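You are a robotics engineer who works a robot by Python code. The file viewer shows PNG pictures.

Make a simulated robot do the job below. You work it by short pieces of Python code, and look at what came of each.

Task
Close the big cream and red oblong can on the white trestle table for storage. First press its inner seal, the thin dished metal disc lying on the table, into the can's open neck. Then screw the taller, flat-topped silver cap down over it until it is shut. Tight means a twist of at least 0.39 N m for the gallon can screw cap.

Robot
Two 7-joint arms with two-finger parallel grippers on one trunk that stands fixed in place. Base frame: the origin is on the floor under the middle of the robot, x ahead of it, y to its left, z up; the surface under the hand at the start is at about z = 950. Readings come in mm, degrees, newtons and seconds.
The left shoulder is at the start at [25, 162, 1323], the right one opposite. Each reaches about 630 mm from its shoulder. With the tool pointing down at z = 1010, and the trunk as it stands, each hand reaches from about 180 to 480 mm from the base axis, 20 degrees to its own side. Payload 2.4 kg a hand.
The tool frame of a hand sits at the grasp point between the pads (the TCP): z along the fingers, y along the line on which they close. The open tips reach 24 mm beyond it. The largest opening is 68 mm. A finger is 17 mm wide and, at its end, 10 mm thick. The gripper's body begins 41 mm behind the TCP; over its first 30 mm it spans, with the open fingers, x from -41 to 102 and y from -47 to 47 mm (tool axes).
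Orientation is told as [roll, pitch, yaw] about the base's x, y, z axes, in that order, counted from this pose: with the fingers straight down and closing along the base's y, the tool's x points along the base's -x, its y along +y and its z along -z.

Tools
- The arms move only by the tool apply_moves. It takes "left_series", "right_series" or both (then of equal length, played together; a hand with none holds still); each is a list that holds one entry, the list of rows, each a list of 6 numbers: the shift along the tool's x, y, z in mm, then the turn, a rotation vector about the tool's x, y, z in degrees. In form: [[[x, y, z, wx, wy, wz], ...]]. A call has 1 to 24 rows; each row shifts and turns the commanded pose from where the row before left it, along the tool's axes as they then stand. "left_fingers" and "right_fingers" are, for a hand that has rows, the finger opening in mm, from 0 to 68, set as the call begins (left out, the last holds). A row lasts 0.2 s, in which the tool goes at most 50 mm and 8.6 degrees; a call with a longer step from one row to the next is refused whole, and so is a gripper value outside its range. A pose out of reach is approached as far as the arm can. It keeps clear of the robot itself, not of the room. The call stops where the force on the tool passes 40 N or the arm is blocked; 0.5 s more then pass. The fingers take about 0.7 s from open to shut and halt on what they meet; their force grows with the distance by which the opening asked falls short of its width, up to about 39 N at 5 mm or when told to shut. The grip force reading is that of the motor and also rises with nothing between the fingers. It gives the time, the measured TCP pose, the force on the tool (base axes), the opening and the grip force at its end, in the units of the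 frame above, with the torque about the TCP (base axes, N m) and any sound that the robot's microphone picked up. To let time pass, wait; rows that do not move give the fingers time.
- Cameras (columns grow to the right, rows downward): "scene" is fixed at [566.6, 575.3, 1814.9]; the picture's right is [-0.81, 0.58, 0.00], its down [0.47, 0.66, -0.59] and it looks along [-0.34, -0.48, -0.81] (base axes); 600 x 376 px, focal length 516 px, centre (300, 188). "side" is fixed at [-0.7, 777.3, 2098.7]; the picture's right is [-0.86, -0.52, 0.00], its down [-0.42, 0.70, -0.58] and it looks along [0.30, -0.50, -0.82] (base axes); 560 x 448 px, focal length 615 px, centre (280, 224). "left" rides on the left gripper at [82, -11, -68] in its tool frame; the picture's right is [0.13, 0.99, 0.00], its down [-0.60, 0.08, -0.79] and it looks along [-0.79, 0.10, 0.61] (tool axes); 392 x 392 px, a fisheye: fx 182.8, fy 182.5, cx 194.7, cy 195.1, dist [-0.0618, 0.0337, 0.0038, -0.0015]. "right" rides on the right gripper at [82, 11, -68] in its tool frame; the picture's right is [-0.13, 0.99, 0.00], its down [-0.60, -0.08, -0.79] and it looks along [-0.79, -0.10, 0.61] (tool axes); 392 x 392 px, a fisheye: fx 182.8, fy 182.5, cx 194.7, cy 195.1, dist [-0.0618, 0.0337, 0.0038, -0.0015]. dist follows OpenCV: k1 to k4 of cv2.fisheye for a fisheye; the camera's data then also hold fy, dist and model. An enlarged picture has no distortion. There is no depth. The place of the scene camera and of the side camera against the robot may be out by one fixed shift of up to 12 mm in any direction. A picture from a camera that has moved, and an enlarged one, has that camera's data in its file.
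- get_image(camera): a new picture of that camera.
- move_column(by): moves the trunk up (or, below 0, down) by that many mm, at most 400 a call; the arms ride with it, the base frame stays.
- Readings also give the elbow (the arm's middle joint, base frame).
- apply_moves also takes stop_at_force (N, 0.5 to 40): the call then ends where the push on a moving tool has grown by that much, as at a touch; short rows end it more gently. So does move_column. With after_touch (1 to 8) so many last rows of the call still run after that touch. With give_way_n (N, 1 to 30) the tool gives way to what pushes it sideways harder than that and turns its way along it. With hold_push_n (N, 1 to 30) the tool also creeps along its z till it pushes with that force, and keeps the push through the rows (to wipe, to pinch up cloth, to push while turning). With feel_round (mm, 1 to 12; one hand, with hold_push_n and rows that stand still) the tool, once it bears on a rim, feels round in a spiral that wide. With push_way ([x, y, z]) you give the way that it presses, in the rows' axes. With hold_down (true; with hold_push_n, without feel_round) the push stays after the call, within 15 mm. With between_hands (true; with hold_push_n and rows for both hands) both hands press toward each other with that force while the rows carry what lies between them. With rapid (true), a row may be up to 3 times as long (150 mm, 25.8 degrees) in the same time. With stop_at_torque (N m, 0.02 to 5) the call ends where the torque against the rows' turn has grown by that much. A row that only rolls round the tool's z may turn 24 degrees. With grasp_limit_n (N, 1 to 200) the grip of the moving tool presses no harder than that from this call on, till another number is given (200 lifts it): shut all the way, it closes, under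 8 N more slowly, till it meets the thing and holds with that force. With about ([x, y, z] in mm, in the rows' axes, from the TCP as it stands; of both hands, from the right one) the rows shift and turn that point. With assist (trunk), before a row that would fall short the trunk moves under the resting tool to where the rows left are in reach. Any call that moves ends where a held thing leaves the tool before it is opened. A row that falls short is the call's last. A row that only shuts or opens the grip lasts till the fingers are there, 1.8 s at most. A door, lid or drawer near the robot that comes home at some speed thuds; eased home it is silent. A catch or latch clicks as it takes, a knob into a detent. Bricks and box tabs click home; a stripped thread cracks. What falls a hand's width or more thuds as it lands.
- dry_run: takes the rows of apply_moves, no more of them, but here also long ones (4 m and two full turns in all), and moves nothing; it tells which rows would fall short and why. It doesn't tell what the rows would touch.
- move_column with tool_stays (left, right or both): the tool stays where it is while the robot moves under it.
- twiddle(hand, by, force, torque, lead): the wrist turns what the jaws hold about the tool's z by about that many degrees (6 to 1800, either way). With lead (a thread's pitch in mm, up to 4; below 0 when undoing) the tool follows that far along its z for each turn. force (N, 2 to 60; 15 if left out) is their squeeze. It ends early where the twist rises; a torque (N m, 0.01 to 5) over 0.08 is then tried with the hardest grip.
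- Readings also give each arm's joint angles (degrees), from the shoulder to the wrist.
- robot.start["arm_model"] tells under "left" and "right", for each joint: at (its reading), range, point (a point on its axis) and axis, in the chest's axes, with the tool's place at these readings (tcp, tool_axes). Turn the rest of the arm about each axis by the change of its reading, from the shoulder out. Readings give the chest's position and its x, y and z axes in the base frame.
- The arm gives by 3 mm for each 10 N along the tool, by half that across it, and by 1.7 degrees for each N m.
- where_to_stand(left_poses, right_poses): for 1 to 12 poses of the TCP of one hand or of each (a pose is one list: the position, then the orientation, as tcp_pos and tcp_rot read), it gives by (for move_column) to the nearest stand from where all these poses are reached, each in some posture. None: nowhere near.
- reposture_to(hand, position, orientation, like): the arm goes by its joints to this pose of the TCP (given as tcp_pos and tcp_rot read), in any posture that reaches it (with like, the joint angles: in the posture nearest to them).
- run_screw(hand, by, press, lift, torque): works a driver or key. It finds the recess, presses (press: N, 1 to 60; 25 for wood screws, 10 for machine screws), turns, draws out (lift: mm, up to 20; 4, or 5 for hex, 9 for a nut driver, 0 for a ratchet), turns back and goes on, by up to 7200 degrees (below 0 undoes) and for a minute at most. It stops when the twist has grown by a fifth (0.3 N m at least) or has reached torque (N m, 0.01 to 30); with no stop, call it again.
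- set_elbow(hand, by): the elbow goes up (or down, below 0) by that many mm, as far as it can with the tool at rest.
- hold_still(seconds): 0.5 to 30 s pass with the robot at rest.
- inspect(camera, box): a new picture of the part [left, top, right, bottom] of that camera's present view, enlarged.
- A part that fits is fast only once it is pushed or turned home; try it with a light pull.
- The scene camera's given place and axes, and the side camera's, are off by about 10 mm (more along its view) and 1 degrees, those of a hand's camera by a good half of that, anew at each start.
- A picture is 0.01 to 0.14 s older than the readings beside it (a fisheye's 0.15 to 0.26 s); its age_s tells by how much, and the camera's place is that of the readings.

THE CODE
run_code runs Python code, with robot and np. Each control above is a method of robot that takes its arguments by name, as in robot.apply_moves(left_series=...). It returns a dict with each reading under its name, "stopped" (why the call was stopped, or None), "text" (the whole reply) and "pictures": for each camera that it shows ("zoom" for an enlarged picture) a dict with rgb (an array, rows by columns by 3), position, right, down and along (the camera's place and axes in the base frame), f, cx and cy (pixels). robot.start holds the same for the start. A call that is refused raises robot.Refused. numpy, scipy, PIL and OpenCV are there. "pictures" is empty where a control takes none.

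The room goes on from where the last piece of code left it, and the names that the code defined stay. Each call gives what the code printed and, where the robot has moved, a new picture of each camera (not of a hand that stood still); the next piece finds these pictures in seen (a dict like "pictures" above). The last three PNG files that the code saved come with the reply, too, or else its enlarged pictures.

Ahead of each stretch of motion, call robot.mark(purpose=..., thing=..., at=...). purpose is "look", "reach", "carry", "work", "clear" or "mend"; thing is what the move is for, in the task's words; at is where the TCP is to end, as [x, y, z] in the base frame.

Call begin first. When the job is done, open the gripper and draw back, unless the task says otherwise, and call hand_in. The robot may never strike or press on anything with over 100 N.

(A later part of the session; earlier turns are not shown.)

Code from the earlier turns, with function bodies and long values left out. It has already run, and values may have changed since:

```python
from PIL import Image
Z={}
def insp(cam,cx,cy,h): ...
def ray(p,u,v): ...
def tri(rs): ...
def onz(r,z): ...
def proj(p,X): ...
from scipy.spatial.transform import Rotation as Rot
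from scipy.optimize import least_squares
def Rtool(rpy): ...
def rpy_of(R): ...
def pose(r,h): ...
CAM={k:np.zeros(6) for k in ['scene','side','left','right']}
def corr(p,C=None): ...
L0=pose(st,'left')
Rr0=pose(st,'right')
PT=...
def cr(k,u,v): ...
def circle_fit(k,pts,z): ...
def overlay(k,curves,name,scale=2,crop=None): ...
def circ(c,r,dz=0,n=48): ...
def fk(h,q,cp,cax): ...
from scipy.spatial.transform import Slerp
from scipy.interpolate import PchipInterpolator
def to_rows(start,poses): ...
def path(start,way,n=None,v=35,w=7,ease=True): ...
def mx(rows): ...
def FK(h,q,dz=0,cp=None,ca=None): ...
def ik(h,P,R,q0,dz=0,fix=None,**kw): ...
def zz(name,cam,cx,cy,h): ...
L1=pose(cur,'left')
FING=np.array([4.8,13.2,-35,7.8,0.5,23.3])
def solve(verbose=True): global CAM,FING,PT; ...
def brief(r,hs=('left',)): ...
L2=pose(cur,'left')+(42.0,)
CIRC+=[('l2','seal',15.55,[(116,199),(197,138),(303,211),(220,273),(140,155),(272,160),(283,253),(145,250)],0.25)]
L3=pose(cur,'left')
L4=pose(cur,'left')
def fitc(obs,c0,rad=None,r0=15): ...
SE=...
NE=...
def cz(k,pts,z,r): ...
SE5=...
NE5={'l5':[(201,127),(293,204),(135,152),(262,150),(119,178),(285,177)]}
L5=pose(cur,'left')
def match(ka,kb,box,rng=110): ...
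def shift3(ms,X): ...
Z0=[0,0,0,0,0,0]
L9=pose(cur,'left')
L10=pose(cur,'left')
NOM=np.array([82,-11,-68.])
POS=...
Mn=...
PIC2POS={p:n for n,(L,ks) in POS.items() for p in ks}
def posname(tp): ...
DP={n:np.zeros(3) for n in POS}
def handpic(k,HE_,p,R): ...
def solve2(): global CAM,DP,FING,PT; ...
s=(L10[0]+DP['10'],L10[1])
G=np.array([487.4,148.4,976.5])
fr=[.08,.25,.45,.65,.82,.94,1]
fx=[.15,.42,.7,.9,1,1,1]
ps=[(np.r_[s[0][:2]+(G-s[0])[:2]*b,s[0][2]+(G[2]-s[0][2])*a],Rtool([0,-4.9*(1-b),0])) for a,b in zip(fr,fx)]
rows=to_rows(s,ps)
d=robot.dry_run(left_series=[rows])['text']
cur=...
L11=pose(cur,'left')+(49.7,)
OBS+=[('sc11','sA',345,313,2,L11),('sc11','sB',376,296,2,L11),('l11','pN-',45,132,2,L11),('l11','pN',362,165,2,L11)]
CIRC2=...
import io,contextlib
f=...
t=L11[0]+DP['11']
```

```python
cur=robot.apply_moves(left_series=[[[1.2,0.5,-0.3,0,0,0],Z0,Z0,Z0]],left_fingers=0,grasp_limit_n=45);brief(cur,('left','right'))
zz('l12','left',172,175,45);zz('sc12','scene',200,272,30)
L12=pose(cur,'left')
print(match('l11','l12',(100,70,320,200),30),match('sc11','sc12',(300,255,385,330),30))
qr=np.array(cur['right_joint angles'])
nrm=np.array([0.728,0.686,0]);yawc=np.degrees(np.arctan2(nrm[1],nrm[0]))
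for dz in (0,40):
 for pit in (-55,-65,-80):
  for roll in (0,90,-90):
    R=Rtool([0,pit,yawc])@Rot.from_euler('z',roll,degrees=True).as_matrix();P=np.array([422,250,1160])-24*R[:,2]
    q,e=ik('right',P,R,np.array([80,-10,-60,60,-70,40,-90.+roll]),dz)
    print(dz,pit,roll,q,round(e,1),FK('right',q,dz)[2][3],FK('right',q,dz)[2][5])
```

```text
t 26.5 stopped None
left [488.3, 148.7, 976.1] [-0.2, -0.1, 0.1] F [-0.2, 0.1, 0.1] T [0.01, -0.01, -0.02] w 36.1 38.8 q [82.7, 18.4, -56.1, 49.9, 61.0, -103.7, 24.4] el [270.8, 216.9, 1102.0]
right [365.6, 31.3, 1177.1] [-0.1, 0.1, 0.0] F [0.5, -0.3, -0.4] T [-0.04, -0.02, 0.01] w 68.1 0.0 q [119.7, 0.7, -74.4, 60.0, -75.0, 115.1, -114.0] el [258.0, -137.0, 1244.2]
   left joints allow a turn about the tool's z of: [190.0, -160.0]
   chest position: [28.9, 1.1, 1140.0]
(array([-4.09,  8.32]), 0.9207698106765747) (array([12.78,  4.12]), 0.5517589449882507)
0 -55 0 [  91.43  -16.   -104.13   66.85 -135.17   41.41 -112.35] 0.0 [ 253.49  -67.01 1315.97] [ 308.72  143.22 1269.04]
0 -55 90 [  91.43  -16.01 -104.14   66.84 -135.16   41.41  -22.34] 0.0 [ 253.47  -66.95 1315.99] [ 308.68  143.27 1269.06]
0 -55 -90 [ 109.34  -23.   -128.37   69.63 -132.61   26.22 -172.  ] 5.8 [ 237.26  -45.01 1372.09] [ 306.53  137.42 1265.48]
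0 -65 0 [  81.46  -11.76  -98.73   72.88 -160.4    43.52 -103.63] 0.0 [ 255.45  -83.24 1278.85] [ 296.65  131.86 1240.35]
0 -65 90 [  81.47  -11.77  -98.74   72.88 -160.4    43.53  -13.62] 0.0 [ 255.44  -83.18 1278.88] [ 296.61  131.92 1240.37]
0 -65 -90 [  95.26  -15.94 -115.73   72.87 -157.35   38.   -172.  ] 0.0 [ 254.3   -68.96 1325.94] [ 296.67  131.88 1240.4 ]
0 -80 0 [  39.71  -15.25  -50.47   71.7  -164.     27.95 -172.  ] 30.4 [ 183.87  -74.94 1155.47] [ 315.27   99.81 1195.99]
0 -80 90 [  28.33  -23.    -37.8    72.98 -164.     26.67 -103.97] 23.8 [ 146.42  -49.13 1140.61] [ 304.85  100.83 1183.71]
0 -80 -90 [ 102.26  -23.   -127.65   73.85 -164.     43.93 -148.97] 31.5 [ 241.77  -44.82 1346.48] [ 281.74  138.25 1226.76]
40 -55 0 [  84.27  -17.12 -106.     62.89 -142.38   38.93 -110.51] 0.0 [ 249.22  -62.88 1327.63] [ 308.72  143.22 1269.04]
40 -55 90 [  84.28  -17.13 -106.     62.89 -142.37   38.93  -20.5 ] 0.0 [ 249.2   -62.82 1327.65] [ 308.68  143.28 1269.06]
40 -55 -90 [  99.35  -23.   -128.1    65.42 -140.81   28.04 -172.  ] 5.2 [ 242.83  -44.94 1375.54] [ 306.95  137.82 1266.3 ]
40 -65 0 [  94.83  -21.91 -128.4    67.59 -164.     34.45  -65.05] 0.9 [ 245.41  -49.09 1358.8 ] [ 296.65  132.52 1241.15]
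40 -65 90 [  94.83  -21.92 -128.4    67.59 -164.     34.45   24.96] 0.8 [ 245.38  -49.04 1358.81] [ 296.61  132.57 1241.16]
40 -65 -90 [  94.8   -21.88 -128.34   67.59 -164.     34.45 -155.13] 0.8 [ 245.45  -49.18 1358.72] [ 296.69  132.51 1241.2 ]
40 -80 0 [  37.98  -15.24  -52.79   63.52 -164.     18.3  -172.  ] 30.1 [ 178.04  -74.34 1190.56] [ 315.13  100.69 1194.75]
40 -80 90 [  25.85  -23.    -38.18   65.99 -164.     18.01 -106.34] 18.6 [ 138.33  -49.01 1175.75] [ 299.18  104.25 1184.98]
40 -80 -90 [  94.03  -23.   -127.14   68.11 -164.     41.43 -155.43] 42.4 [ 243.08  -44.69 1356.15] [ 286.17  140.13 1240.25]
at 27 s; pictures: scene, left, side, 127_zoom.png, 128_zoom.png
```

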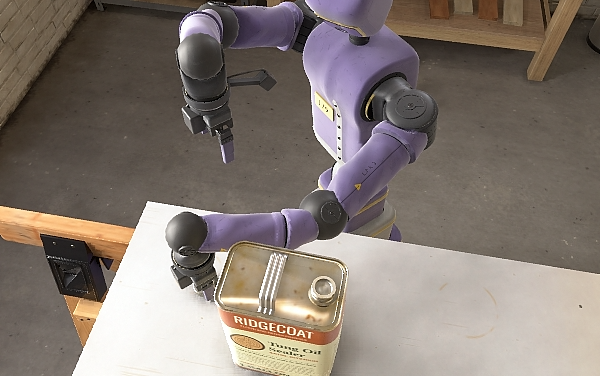

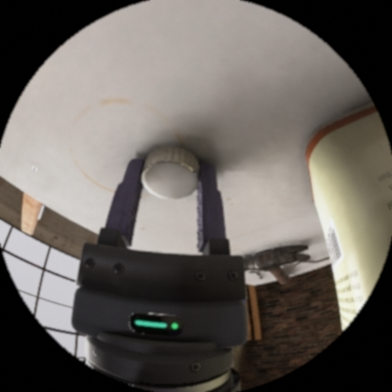

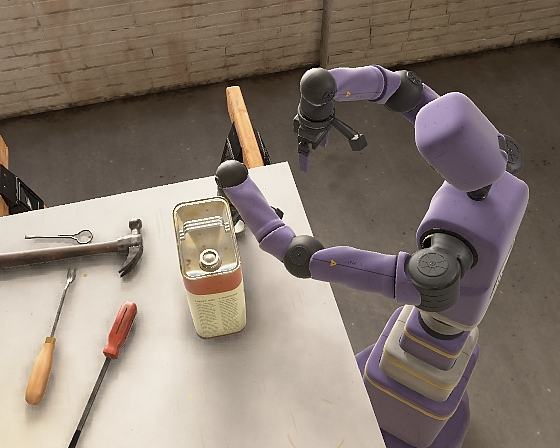

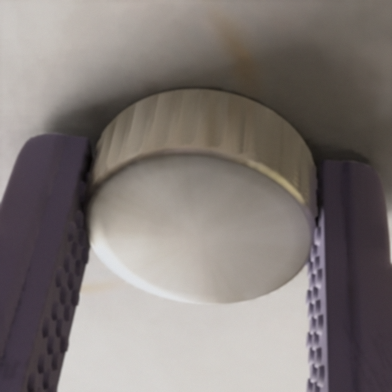

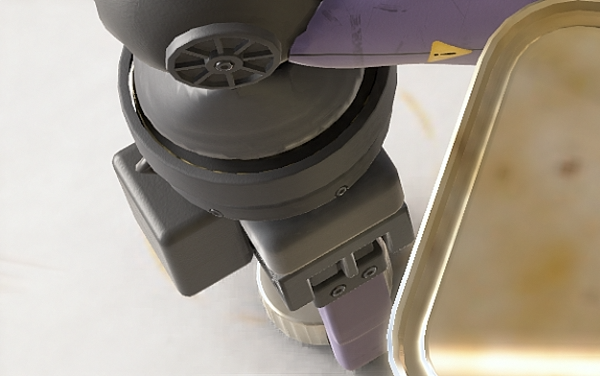

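```python
robot.mark(purpose='carry',thing='silver cap',at=[388.4,361.7,1232])
s=(np.array([487.4,148.6,975.9]),Rtool([-0.2,-0.15,0.15]))
ps=[(np.array(p),s[1]) for p in ([486,148.5,986],[478,147.5,1002],[464,146,1016],[457,145,1022])]
rows=to_rows(s,ps);d=robot.dry_run(left_series=[rows])['text'];print(d)
if 'every row' in d:
    cur=robot.apply_moves(left_series=[rows]);brief(cur)
    if not cur['stopped']:
        cur=robot.move_column(by=200);brief(cur,('left','right'))
zz('l13','left',172,175,45);print(match('l12','l13',(100,90,310,200),30))
```

```text
every row is in reach
t 28.3 stopped None
left [455.4, 143.5, 1021.0] [-0.2, -0.1, 0.2] F [0.5, 0.7, 0.4] T [-0.03, -0.01, -0.01] w 36.1 38.9 q [85.7, 25.9, -58.7, 68.1, 70.9, -111.1, 36.3] el [266.7, 247.4, 1114.3]
   left joints allow a turn about the tool's z of: [210.0, -140.0]
   chest position: [27.2, 1.9, 1140.6]
t 31.3 stopped None
left [457.7, 146.1, 1220.6] [-0.1, -0.3, 0.1] F [0.4, 0.5, -1.4] T [0.0, -0.03, 0.01] w 36.1 38.8 q [78.0, 17.1, -43.1, 57.7, 52.6, -116.1, 26.1] el [256.6, 215.4, 1304.2]
right [366.5, 31.9, 1376.5] [-0.2, 0.1, 0.0] F [-0.9, -1.0, -0.2] T [0.01, -0.01, 0.02] w 68.1 0.1 q [115.6, -2.1, -74.9, 52.1, -78.0, 115.5, -119.9] el [238.3, -127.3, 1444.6]
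   chest position: [13.1, 0.9, 1339.2]
(array([-16.95, -54.19]), 0.012389001436531544)
at 31 s; pictures: scene, right, left, side, 133_zoom.png
```

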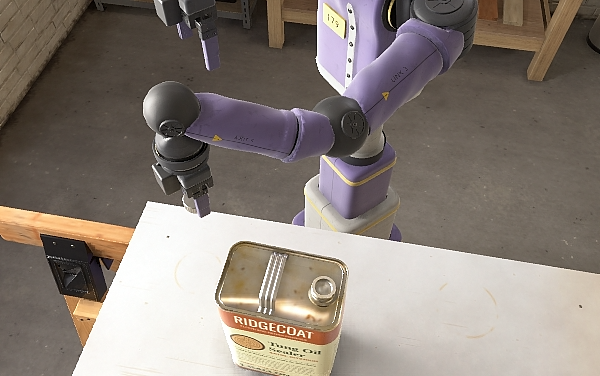

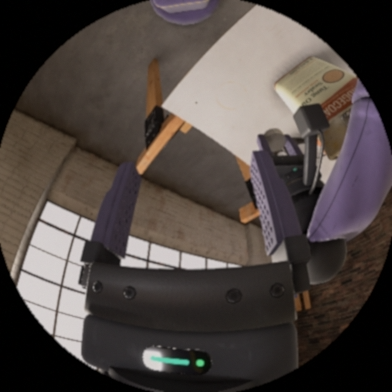

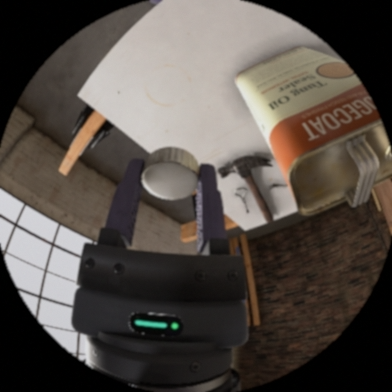

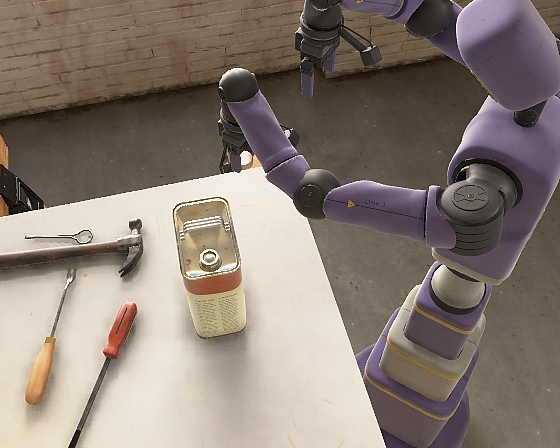

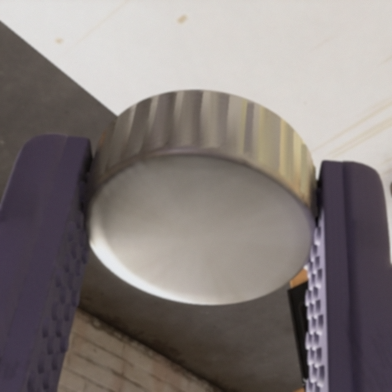

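```python
sL=(np.array([457.2,145.6,1221.]),Rtool([-0.15,-0.2,0.15]));sR=(np.array([366.2,32,1376.3]),Rtool([-0.15,0.1,0]))
N=PT['neck'];n=20
Rz=lambda a:Rot.from_euler('z',a,degrees=True).as_matrix()
fL=PchipInterpolator([0,4,10,17,20],[sL[0],[446,186,1260],[408,298,1272],[N[0],N[1]-1,1262],[N[0],N[1],1254]])
wt=np.ones(n);wt[0]=.5;wt[-1]=.4;yw=np.cumsum(wt)/wt.sum()*152
psL=[(fL(i+1),Rz(yw[i])@sL[1]) for i in range(n)]
RW=Rtool([0,-55,38]);contact=np.array([421.5,250.1,1165])+1.5*nrm
PRE=contact-24*RW[:,2]-(5+12)*nrm
fR=PchipInterpolator([0,4,12,20],[sR[0],sR[0]+[0,0,-4],[372,120,1265],PRE])
fa=PchipInterpolator([0,3,10,18,20],[0,0,.5,.97,1]);sl=Slerp([0,1],Rot.from_matrix([sR[1],RW]))
psR=[(fR(i+1),sl(float(np.clip(fa(i+1),0,1))).as_matrix()) for i in range(n)]
rL=to_rows(sL,psL);rR=to_rows(sR,psR);print(mx(rL),mx(rR),PRE)
SP=[([0,0,0],35),([0,0,-50],50),([0,0,-110],40),([0,0,-166],38),([85,0,-70],28),([55,0,-95],15)]
for i in range(n):
    print(i,psL[i][0],psR[i][0],round(min(np.linalg.norm(psL[i][0]+psL[i][1]@a-psR[i][0]-psR[i][1]@b)-ra-rb for a,ra in SP for b,rb in SP)))
print(robot.dry_run(left_series=[rL],right_series=[rR])['text'])
ext=to_rows(psR[-1],[(PRE+16*nrm,RW)])
print(robot.dry_run(left_series=[rL+[[0,0,22,0,0,0],[0,0,2,0,0,160],[0,0,2,0,0,160]]],right_series=[rR+ext+[Z0,Z0]])['text'])
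```

```text
(20, np.float64(22.822619489851593), np.float64(8.042328042328068)) (20, np.float64(22.612205807969133), np.float64(6.2832726379274835)) [ 394.72  227.36 1178.77]
0 [ 455.38  153.26 1233.67] [ 366.2    32.   1375.99] 65
1 [ 452.8   162.71 1245.19] [ 366.2    32.   1375.15] 65
2 [ 449.62  173.71 1254.36] [ 366.2    32.   1373.88] 60
3 [ 446.  186. 1260.] [ 366.2   32.  1372.3] 59
4 [ 441.1   201.53 1263.3 ] [ 366.32   34.46 1367.7 ] 59
5 [ 434.52  221.03 1266.2 ] [ 366.67   41.22 1358.11] 60
6 [ 427.09  242.48 1268.6 ] [ 367.22   51.34 1344.76] 61
7 [ 419.64  263.82 1270.43] [ 367.94   63.91 1328.9 ] 61
8 [ 413.    283.01 1271.59] [ 368.81   77.99 1311.76] 61
9 [ 408.  298. 1272.] [ 369.79   92.65 1294.58] 61
10 [ 404.05  310.38 1271.68] [ 370.87  106.96 1278.58] 63
11 [ 400.14  322.66 1270.81] [ 372.  120. 1265.] 70
12 [ 396.49  334.22 1269.49] [ 373.43  132.27 1253.18] 79
13 [ 393.3   344.43 1267.83] [ 375.39  144.89 1241.63] 89
14 [ 390.76  352.67 1265.96] [ 377.8   157.85 1230.36] 98
15 [ 389.09  358.3  1263.98] [ 380.62  171.14 1219.39] 106
16 [ 388.49  360.7  1262.  ] [ 383.78  184.75 1208.74] 112
17 [ 388.49  361.21 1259.74] [ 387.22  198.66 1198.4 ] 104
18 [ 388.49  361.56 1256.99] [ 390.89  212.87 1188.41] 94
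19 [ 388.49  361.7  1254.  ] [ 394.72  227.36 1178.77] 83
every row is in reach
every row is in reach
at 31 s; pictures: scene, side
```

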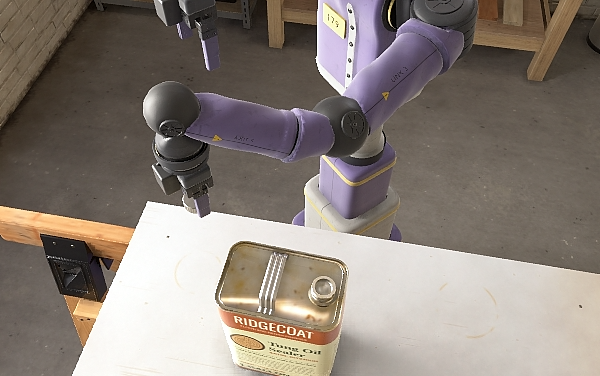

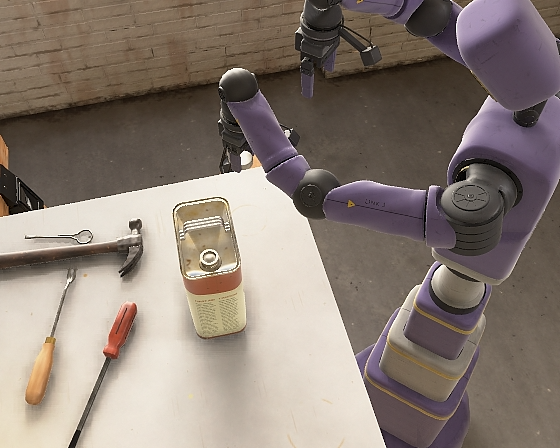

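```python
cur=robot.apply_moves(left_series=[rL],right_series=[rR],right_fingers=2);brief(cur,('left','right'))
L14=pose(cur,'left')
zz('l14','left',173,160,45);zz('si14','side',208,250,26);zz('sc14','scene',330,285,30);
```

```text
t 36.5 stopped None
left [388.1, 360.9, 1255.0] [-0.2, -0.5, 152.1] F [-0.1, 0.1, -0.4] T [-0.02, -0.02, 0.02] w 36.0 39.0 q [95.8, 58.1, -75.1, 64.7, 83.5, -108.4, 157.9] el [170.2, 352.0, 1355.5]
right [392.3, 224.3, 1180.6] [0.2, -54.8, 37.7] F [-0.9, 0.6, -0.4] T [-0.02, -0.01, -0.01] w 1.6 0.0 q [92.2, -15.1, -106.8, 74.3, -141.5, 48.6, -99.2] el [250.8, -76.1, 1335.1]
   left joints allow a turn about the tool's z of: [330.0, -10.0]
   right joints allow a turn about the tool's z of: [300.0, -90.0]
   chest position: [10.9, 4.4, 1339.8]
at 36 s; pictures: scene, right, left, side, 139_zoom.png, 140_zoom.png, 141_zoom.png
```

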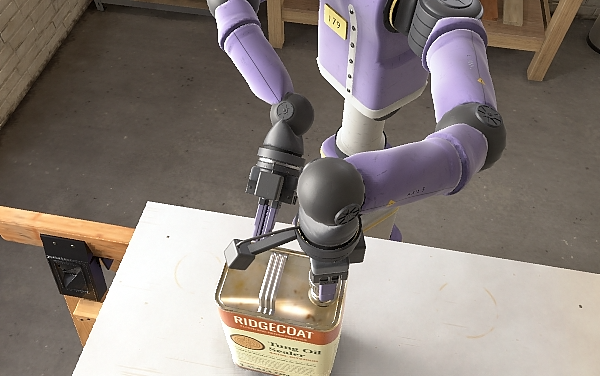

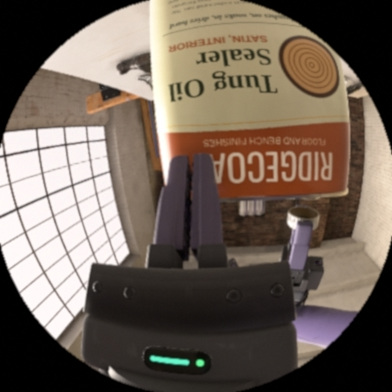

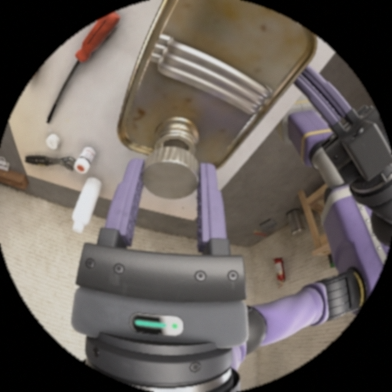

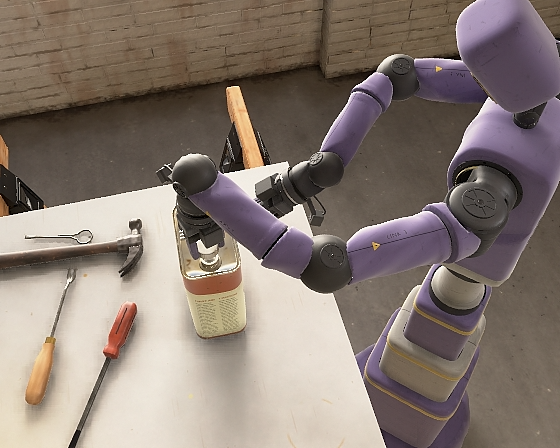

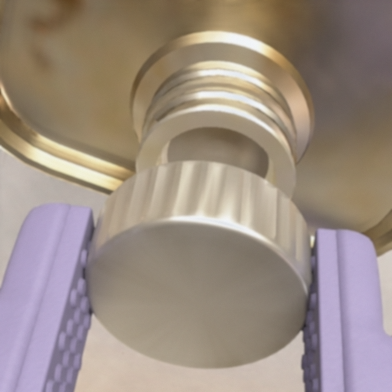

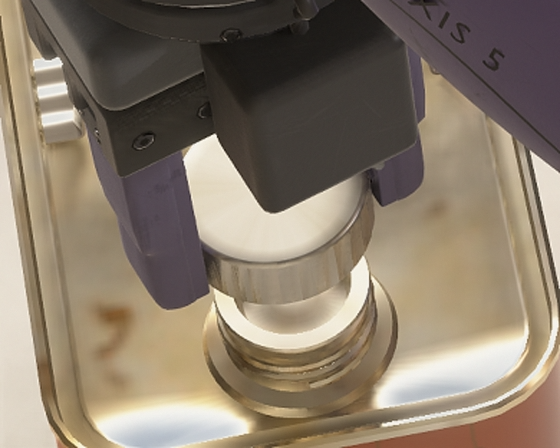

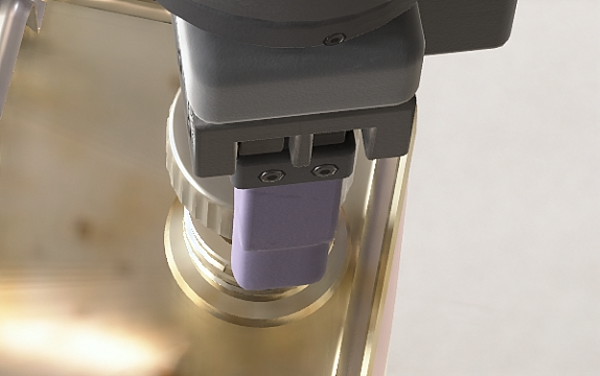

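```python
sR=pose(cur,'right')
robot.mark(purpose='reach',thing='cream and red oblong can',at=[float(v) for v in sR[0]+16*nrm])
dv=sR[1].T@nrm
rows=[list(map(float,dv*a))+[0,0,0] for a in [4,4,3]+[1.2]*9]
cur=robot.apply_moves(right_series=[rows],stop_at_force=2);brief(cur,('left','right'))
L15=pose(cur,'left')
zz('l15r','left',305,85,36)
zz('l15','left',173,160,45);zz('si15','side',208,250,26);zz('sc15','scene',330,285,30);
print(match('si14','si15',(60,380,260,440),20),match('sc14','sc15',(160,280,400,370),20))
for k in ('l15r','l15','si15'): Image.fromarray(Z[k]['rgb']).resize((Z[k]['rgb'].shape[1]*2,Z[k]['rgb'].shape[0]*2),Image.BICUBIC).save(k+'.png')
```

```text
t 38.3 stopped stopped in row 6 (right hand): the force on the tool changed by as much as was asked; the commanded pose now lies on the row's line, as far along as the tool got
left [388.0, 361.0, 1255.0] [-0.2, -0.5, 152.1] F [0.3, -0.7, -0.5] T [0.02, 0.01, 0.01] w 36.0 38.9 q [95.8, 58.0, -75.1, 64.5, 83.5, -108.4, 157.8] el [170.4, 355.2, 1355.5]
right [402.0, 233.2, 1179.8] [0.2, -54.7, 37.8] F [-0.8, -1.1, 0.2] T [-0.06, 0.04, 0.02] w 1.6 0.0 q [91.6, -17.9, -107.0, 68.0, -139.0, 45.9, -102.5] el [244.6, -66.5, 1334.7]
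   right joints allow a turn about the tool's z of: [310.0, -80.0]
   chest position: [10.4, 4.3, 1339.8]
   stopped in row 6 (right hand): the force on the tool changed by as much as was asked; the commanded pose now lies on the row's line, as far along as the tool got
(array([-0.07,  0.04]), 0.999408483505249) (array([ 0.01, -0.04]), 0.995330810546875)
at 38 s; pictures: scene, right, side, l15r.png, l15.png, si15.png
```

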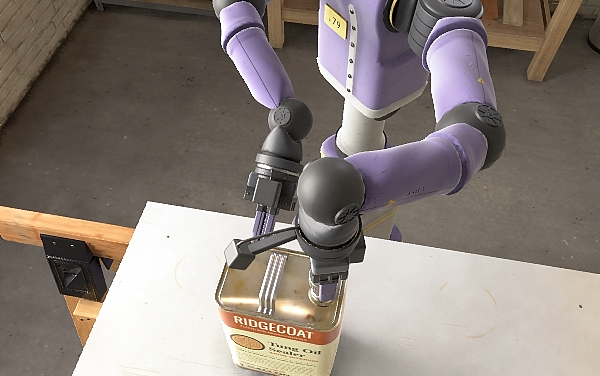

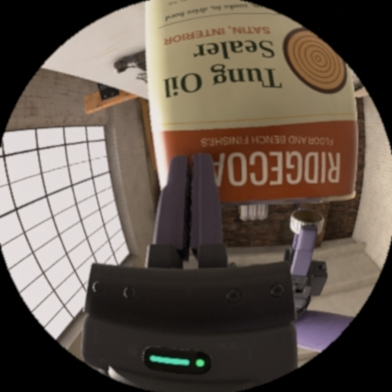

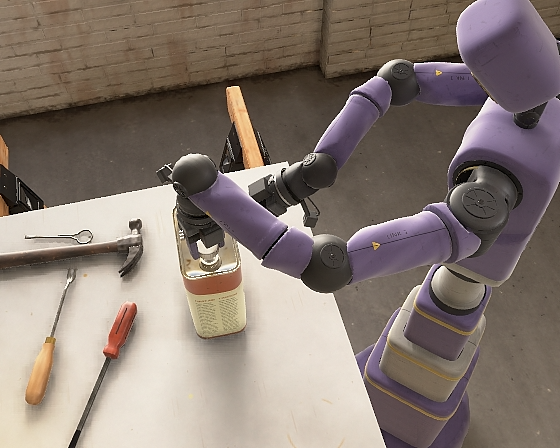

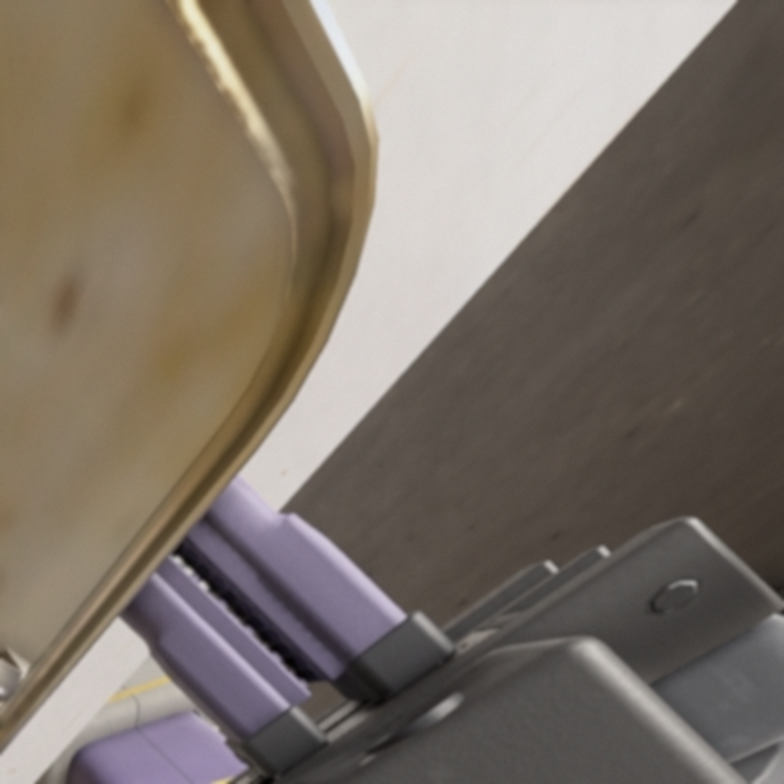

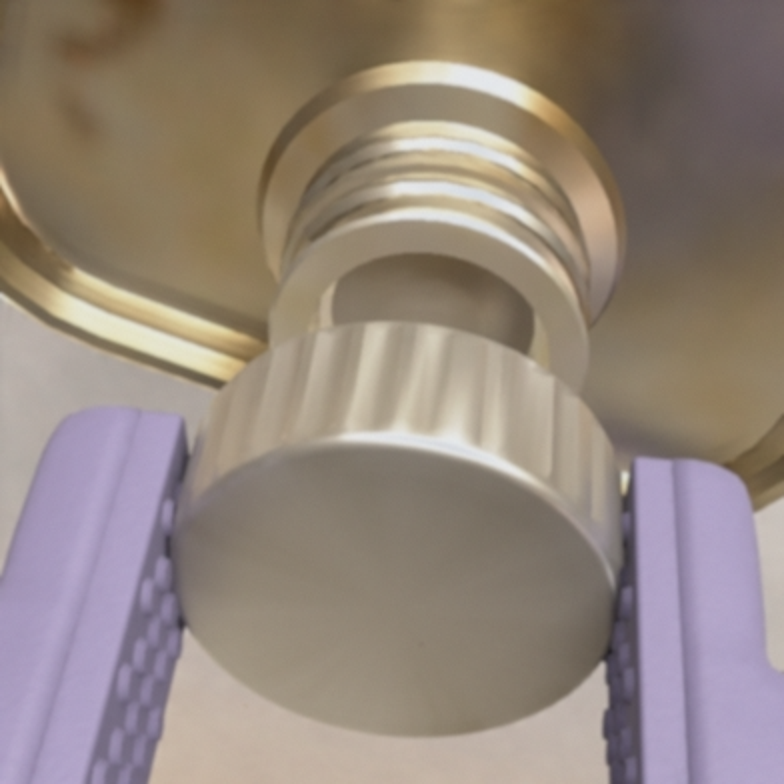

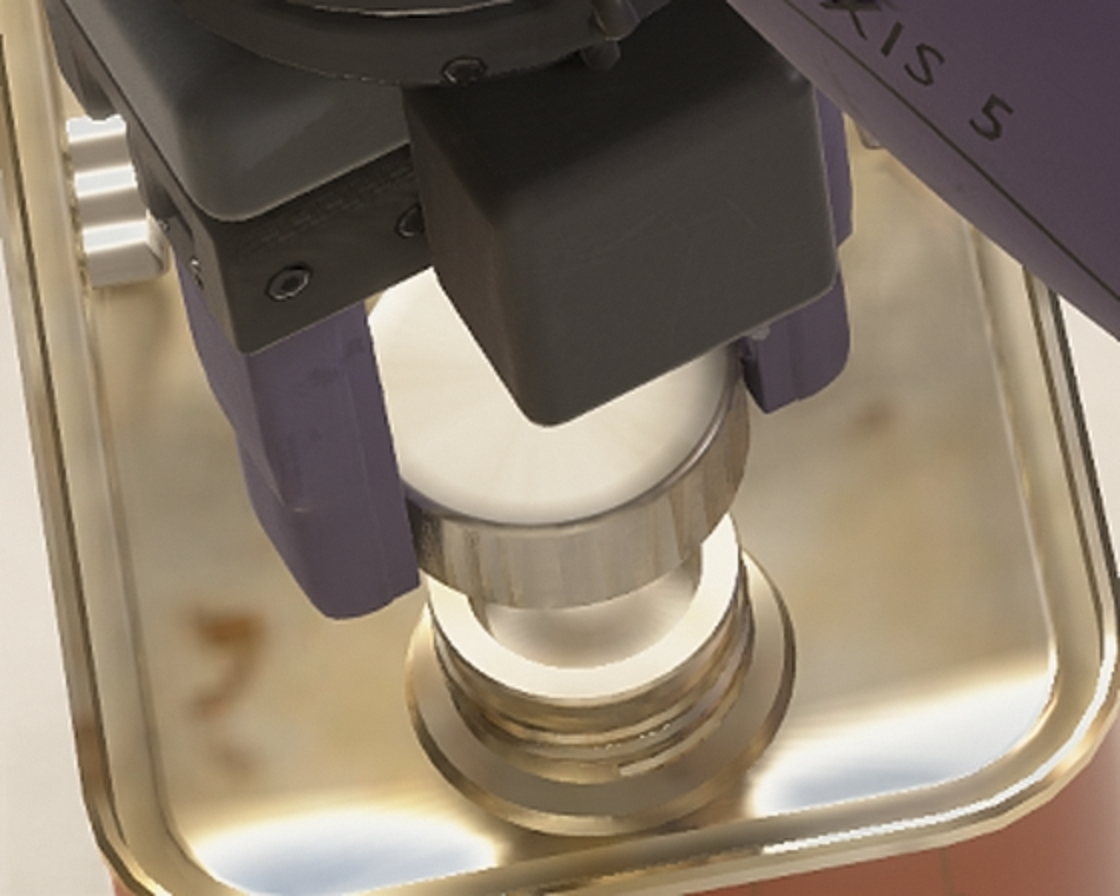

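```python
h=lambda L:[(u/2,v/2) for u,v in L]
CB={'l15':h([(388,320),(300,333),(240,368),(470,331),(550,372),(598,422)]),'si15':h([(545,608),(470,597),(620,597),(690,556),(738,485),(430,577)]),'sc15':[(165,150),(172,185),(195,216),(228,234)]}
zt=1210.2
sk={'l15':cz('l15',h([(420,252),(330,290),(535,312),(490,272),(365,263)]),zt,11.7),'si15':cz('si15',h([(570,667),(490,632),(660,635),(700,562),(470,600)]),zt,11.7),'sc15':onz(cr('sc9',324,169.5),zt)[:2]}
print(sk,cz('l15',h([(270,335),(588,360),(300,268),(560,283),(420,219)]),zt,15.3),onz(cr('si9',275.5,207),zt))
for dz in (17,18,19,20,21):
    print(dz,[sk[k]-cz(k,CB[k],zt+dz,18.3) for k in CB])
cb=np.r_[cz('sc15',CB['sc15'],zt+19,18.3),zt+19]
overlay('sc15',[circ(cb,18.3),circ(cb,18.3,13.3)],'o1.png',4,(140,60,380,300))
```

```text
{'l15': array([386.04, 362.32]), 'si15': array([388.62, 361.6 ]), 'sc15': array([388.42, 361.75])} [385.97 362.23] [ 388.21  361.76 1210.2 ]
17 [array([ 0.64, -0.85]), array([-2.18,  1.56]), array([-0.09,  2.73])]
18 [array([ 0.  , -0.47]), array([-1.75,  1.1 ]), array([-0.38,  2.36])]
19 [array([-0.63, -0.09]), array([-1.33,  0.64]), array([-0.66,  1.99])]
20 [array([-1.27,  0.3 ]), array([-0.9 ,  0.17]), array([-0.95,  1.62])]
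21 [array([-1.9 ,  0.68]), array([-0.48, -0.29]), array([-1.24,  1.26])]
at 38 s; pictures: o1.png
```

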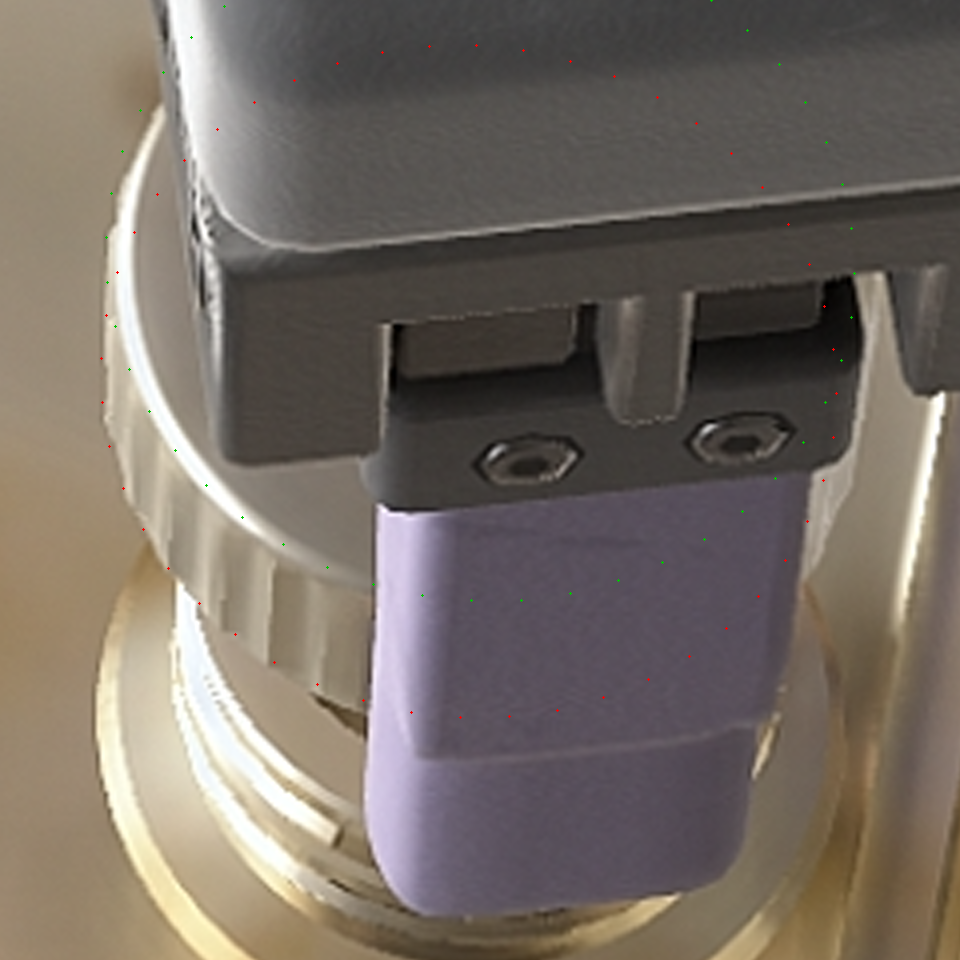

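```python
CB['sc15']=[(165.5,150),(172,185),(195,216),(228,234),(352.5,185),(345,199)]
print(circle_fit('sc15',CB['sc15'],zt+20))
for dz in (19,20,20.5,21,22):
    print(dz,[sk[k]-cz(k,CB[k],zt+dz,18.8) for k in CB])
```

```text
[388.39 360.25  19.16]
19 [array([-0.12, -0.4 ]), array([-1.79,  1.03]), array([-0.02,  1.45])]
20 [array([-0.76, -0.02]), array([-1.36,  0.57]), array([-0.31,  1.12])]
20.5 [array([-1.08,  0.18]), array([-1.15,  0.34]), array([-0.46,  0.95])]
21 [array([-1.39,  0.37]), array([-0.94,  0.11]), array([-0.61,  0.79])]
22 [array([-2.03,  0.75]), array([-0.51, -0.35]), array([-0.9 ,  0.45])]
at 38 s; pictures: none, as the robot has not moved
```

```python
robot.mark(purpose='carry',thing='silver cap',at=[387.5,361.6,1230])
s=(L15[0],Rtool([-0.18,-0.35,152.1]));RV=Rtool([0,0,152.1])
o=np.array([-0.9,0.5,0])+s[1]@[0,0,25]-RV@[0,0,25]
rows=to_rows(s,[(s[0]+o+[0,0,-z],RV) for z in [5,10,14.5,18,20,21.5,23,24.5,26,27.5,29,30.5,32]])
cur=robot.apply_moves(left_series=[rows],stop_at_force=4);brief(cur,('left','right'))
zz('l16','left',173,160,45);zz('si16','side',208,250,26);zz('sc16','scene',330,285,30);
m1=match('si15','si16',(215,175,330,262),140);m2=match('sc15','sc16',(240,165,335,260),140)
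print(m1,m2,shift3([('si4',m1[0]),('sc4',m2[0])],np.array([388,361,1265])))
```

```text
t 41.1 stopped stopped in row 12 (left hand): the force on the tool changed by as much as was asked; the commanded pose now lies on the row's line, as far along as the tool got
left [387.9, 362.6, 1229.1] [-0.1, -0.1, 152.1] F [-0.9, 1.6, 0.6] T [0.06, 0.05, 0.01] w 36.0 38.7 q [91.2, 60.2, -74.8, 68.0, 83.9, -104.1, 159.1] el [165.9, 355.1, 1344.4]
right [402.1, 233.4, 1179.8] [0.2, -54.7, 37.8] F [-0.9, -1.0, -0.9] T [-0.04, -0.01, 0.0] w 1.6 0.1 q [91.6, -17.8, -107.0, 68.0, -139.0, 45.9, -102.5] el [247.2, -65.2, 1333.0]
   left joints allow a turn about the tool's z of: [330.0, -10.0]
   chest position: [9.7, 5.2, 1339.1]
   stopped in row 12 (left hand): the force on the tool changed by as much as was asked; the commanded pose now lies on the row's line, as far along as the tool got
(array([20.93, 85.04]), 0.948965847492218) (array([ 3.13, 59.33]), 0.939781129360199) (array([ -2.1 ,   0.43, -27.11]), array([ 0.43, -0.59,  0.31,  0.67]))
at 41 s; pictures: scene, left, side, 150_zoom.png, 151_zoom.png, 152_zoom.png
```

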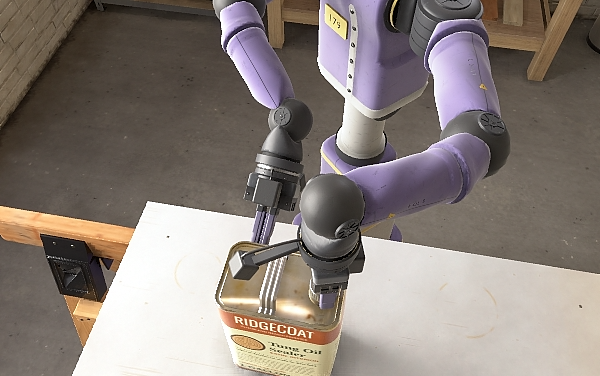

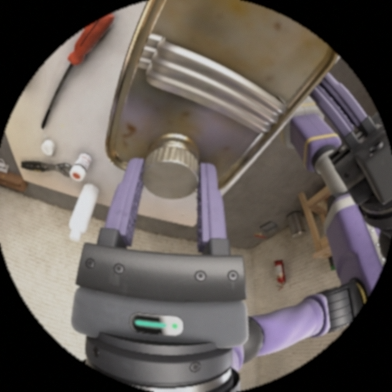

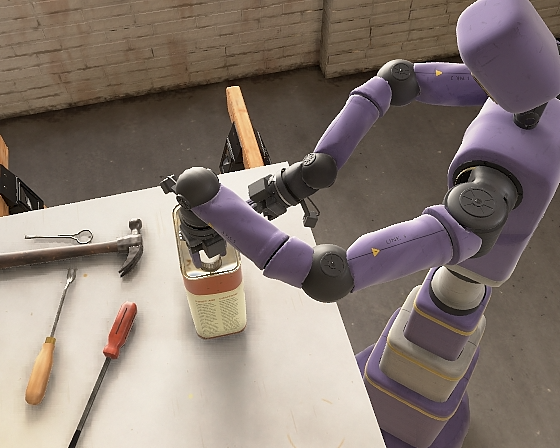

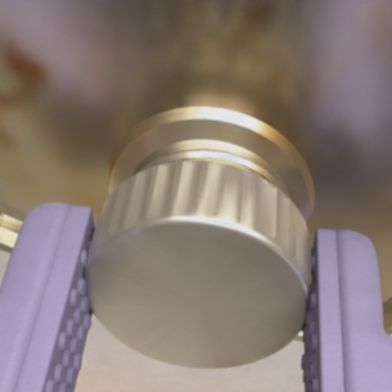

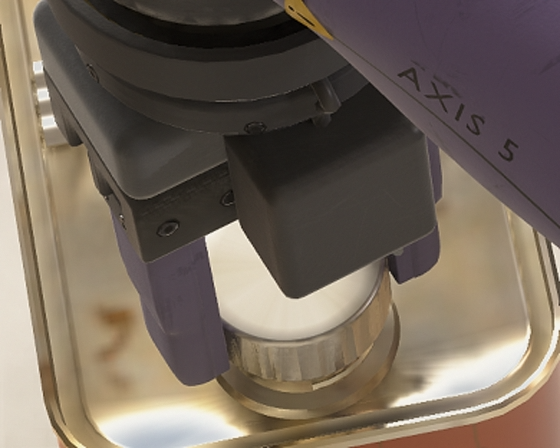

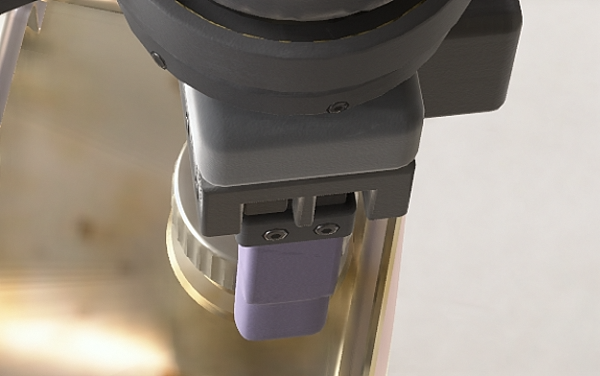

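```python
robot.mark(purpose='work',thing='silver cap',at=[388,362,1225])
rows=[[0,0,0,0,0,a] for a in [4,10]+[14.5]*20+[10,5]]
cur=robot.apply_moves(left_series=[rows],hold_push_n=5,stop_at_torque=0.25);brief(cur,('left','right'))
zz('l17','left',173,160,45);zz('si17','side',208,250,26);zz('sc17','scene',330,285,30);
print(match('si15','si17',(60,380,260,440),20),match('sc15','sc17',(160,280,400,370),20))
```

```text
t 46.2 stopped None
left [386.7, 362.4, 1226.2] [-0.3, -0.1, -167.1] F [-0.8, 1.4, 3.7] T [0.1, 0.08, 0.06] w 36.0 39.4 q [87.5, 59.8, -69.4, 68.1, 81.1, -105.3, -160.2] el [164.4, 357.4, 1339.5]
right [402.3, 233.1, 1179.9] [0.2, -54.7, 37.8] F [0.1, -0.6, -0.5] T [-0.02, 0.0, -0.01] w 1.6 0.0 q [91.6, -17.8, -107.0, 68.0, -139.0, 45.8, -102.5] el [247.2, -65.2, 1333.0]
   left joints allow a turn about the tool's z of: [10.0, -330.0]
   chest position: [9.7, 5.0, 1339.1]
(array([-11.77,   5.27]), 0.8359668254852295) (array([2.65, 2.26]), 0.787752091884613)
at 46 s; pictures: scene, left, side, 155_zoom.png, 156_zoom.png, 157_zoom.png
```

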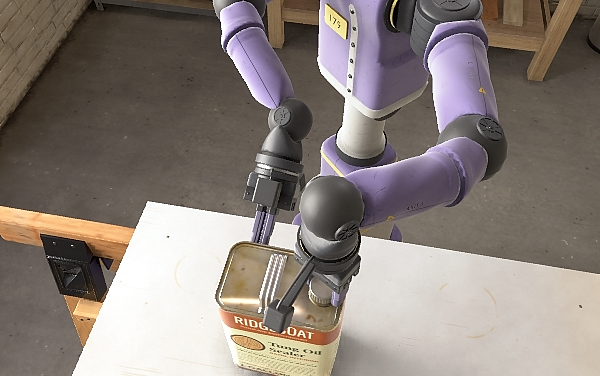

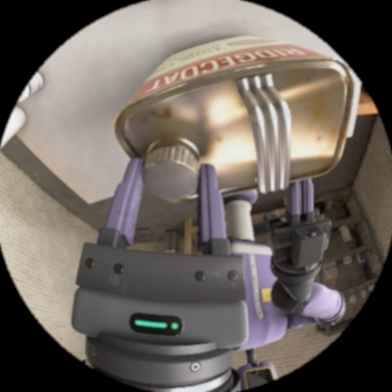

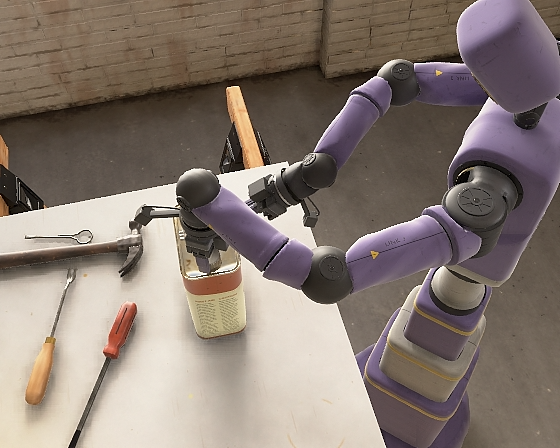

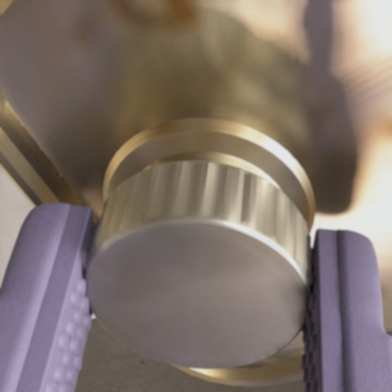

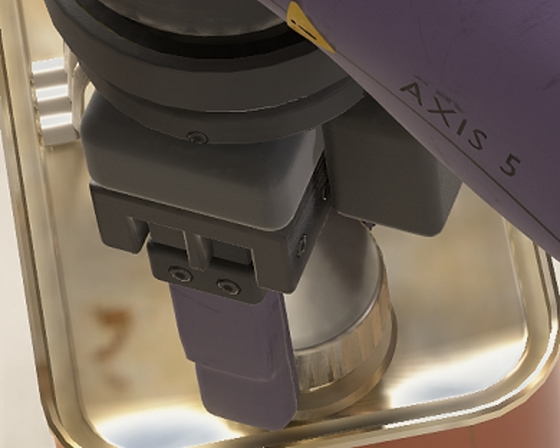

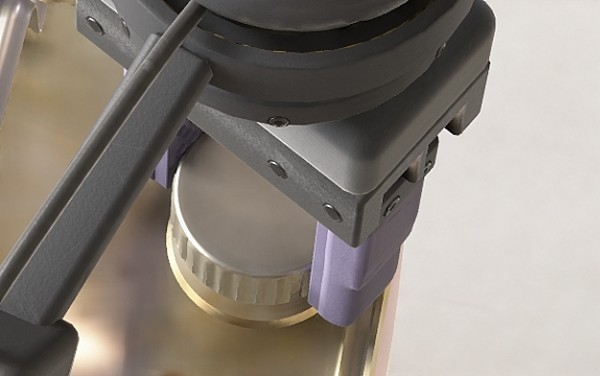

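```python
rows=[[0,0,-1.0,0,0,0],Z0]+[[0,0,0,0,0,-a] for a in [3,14]+[23]*12+[16,6]]
cur=robot.apply_moves(left_series=[rows],left_fingers=46);brief(cur)
zz('l18','left',173,160,45);zz('si18','side',208,250,26);zz('sc18','scene',330,285,30);
print('cap in hand vs first grip',match('l16','l18',(110,280,290,385),25))
m1=match('si16','si18',(235,200,350,290),40);m2=match('sc16','sc18',(240,220,340,320),40)
print(m1,m2,shift3([('si4',m1[0]),('sc4',m2[0])],np.array([388,361,1250])))
```

```text
t 51.2 stopped None
left [386.9, 359.8, 1226.0] [0.3, -0.4, 148.0] F [0.0, -0.6, -0.4] T [0.01, 0.01, -0.02] w 45.9 0.0 q [78.2, 56.9, -52.7, 67.8, 72.4, -111.6, 153.2] el [175.4, 352.1, 1320.0]
   left joints allow a turn about the tool's z of: [320.0, -20.0]
   chest position: [11.0, 4.3, 1340.6]
cap in hand vs first grip (array([1.66, 2.18]), 0.9758583307266235)
(array([-13.49,   7.79]), 0.9523357152938843) (array([-14.06,  33.84]), 0.9398844838142395) (array([ 4.12,  0.73, -6.52]), array([-3.17,  4.4 , -2.26, -4.97]))
at 51 s; pictures: scene, left, side, 160_zoom.png, 161_zoom.png, 162_zoom.png
```

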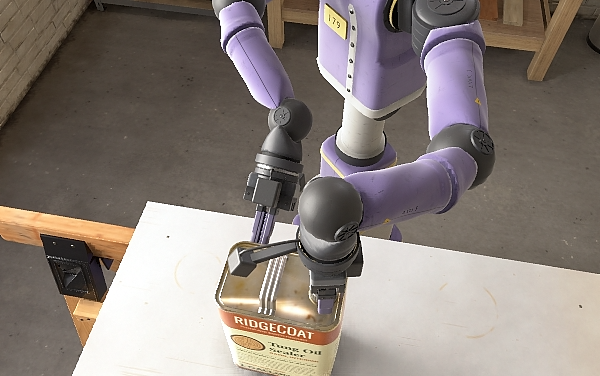

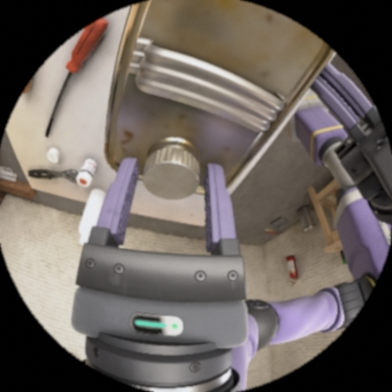

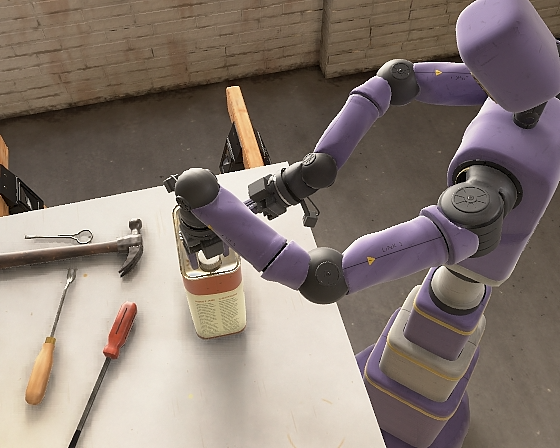

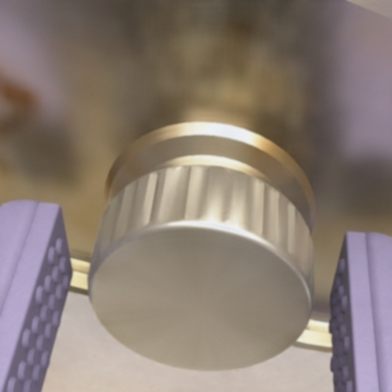

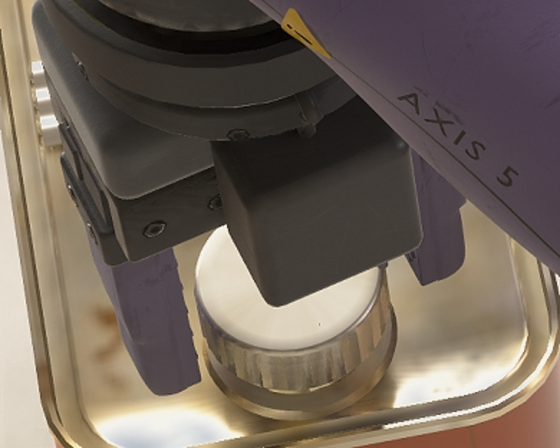

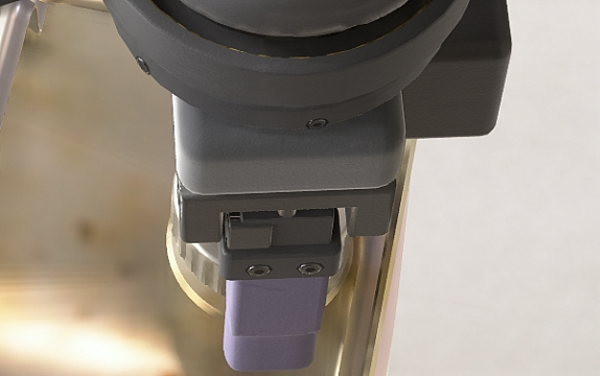

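```python
cur=robot.apply_moves(left_series=[[Z0,Z0]],left_fingers=0);brief(cur)
rows=[[0,0,0,0,0,a] for a in [4,9]+[11]*21+[6]]
cur=robot.apply_moves(left_series=[rows],hold_push_n=4,stop_at_torque=0.25);brief(cur,('left','right'))
zz('l19','left',173,160,45);zz('si19','side',208,250,26);zz('sc19','scene',330,285,30);
```

```text
t 52.0 stopped None
left [386.7, 362.0, 1226.6] [0.0, 0.0, 148.0] F [-1.4, 0.9, -0.5] T [0.01, 0.01, -0.02] w 35.4 38.6 q [77.9, 57.2, -52.4, 68.5, 72.4, -111.2, 153.5] el [173.9, 350.6, 1321.8]
   left joints allow a turn about the tool's z of: [320.0, -20.0]
   chest position: [9.7, 4.8, 1339.5]
t 55.0 stopped stopped in row 13 (left hand): the torque grew by the amount asked; the commanded pose is now the measured one
left [387.1, 360.5, 1225.1] [0.1, 0.1, 34.2] F [1.1, -1.4, 0.6] T [-0.01, -0.08, -0.22] w 35.4 39.1 q [79.2, 57.9, -55.2, 68.6, 74.1, -110.2, 40.2] el [170.4, 351.2, 1325.3]
right [403.9, 233.4, 1178.7] [0.2, -54.7, 37.7] F [-0.9, -0.5, -0.4] T [-0.03, -0.05, 0.0] w 1.6 0.0 q [91.6, -17.8, -107.0, 68.0, -139.1, 45.9, -102.4] el [247.2, -65.2, 1333.0]
   left joints allow a turn about the tool's z of: [210.0, -130.0]
   chest position: [11.0, 3.4, 1339.1]
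   stopped in row 13 (left hand): the torque grew by the amount asked; the commanded pose is now the measured one
at 55 s; pictures: scene, left, side, 166_zoom.png, 167_zoom.png, 168_zoom.png
```

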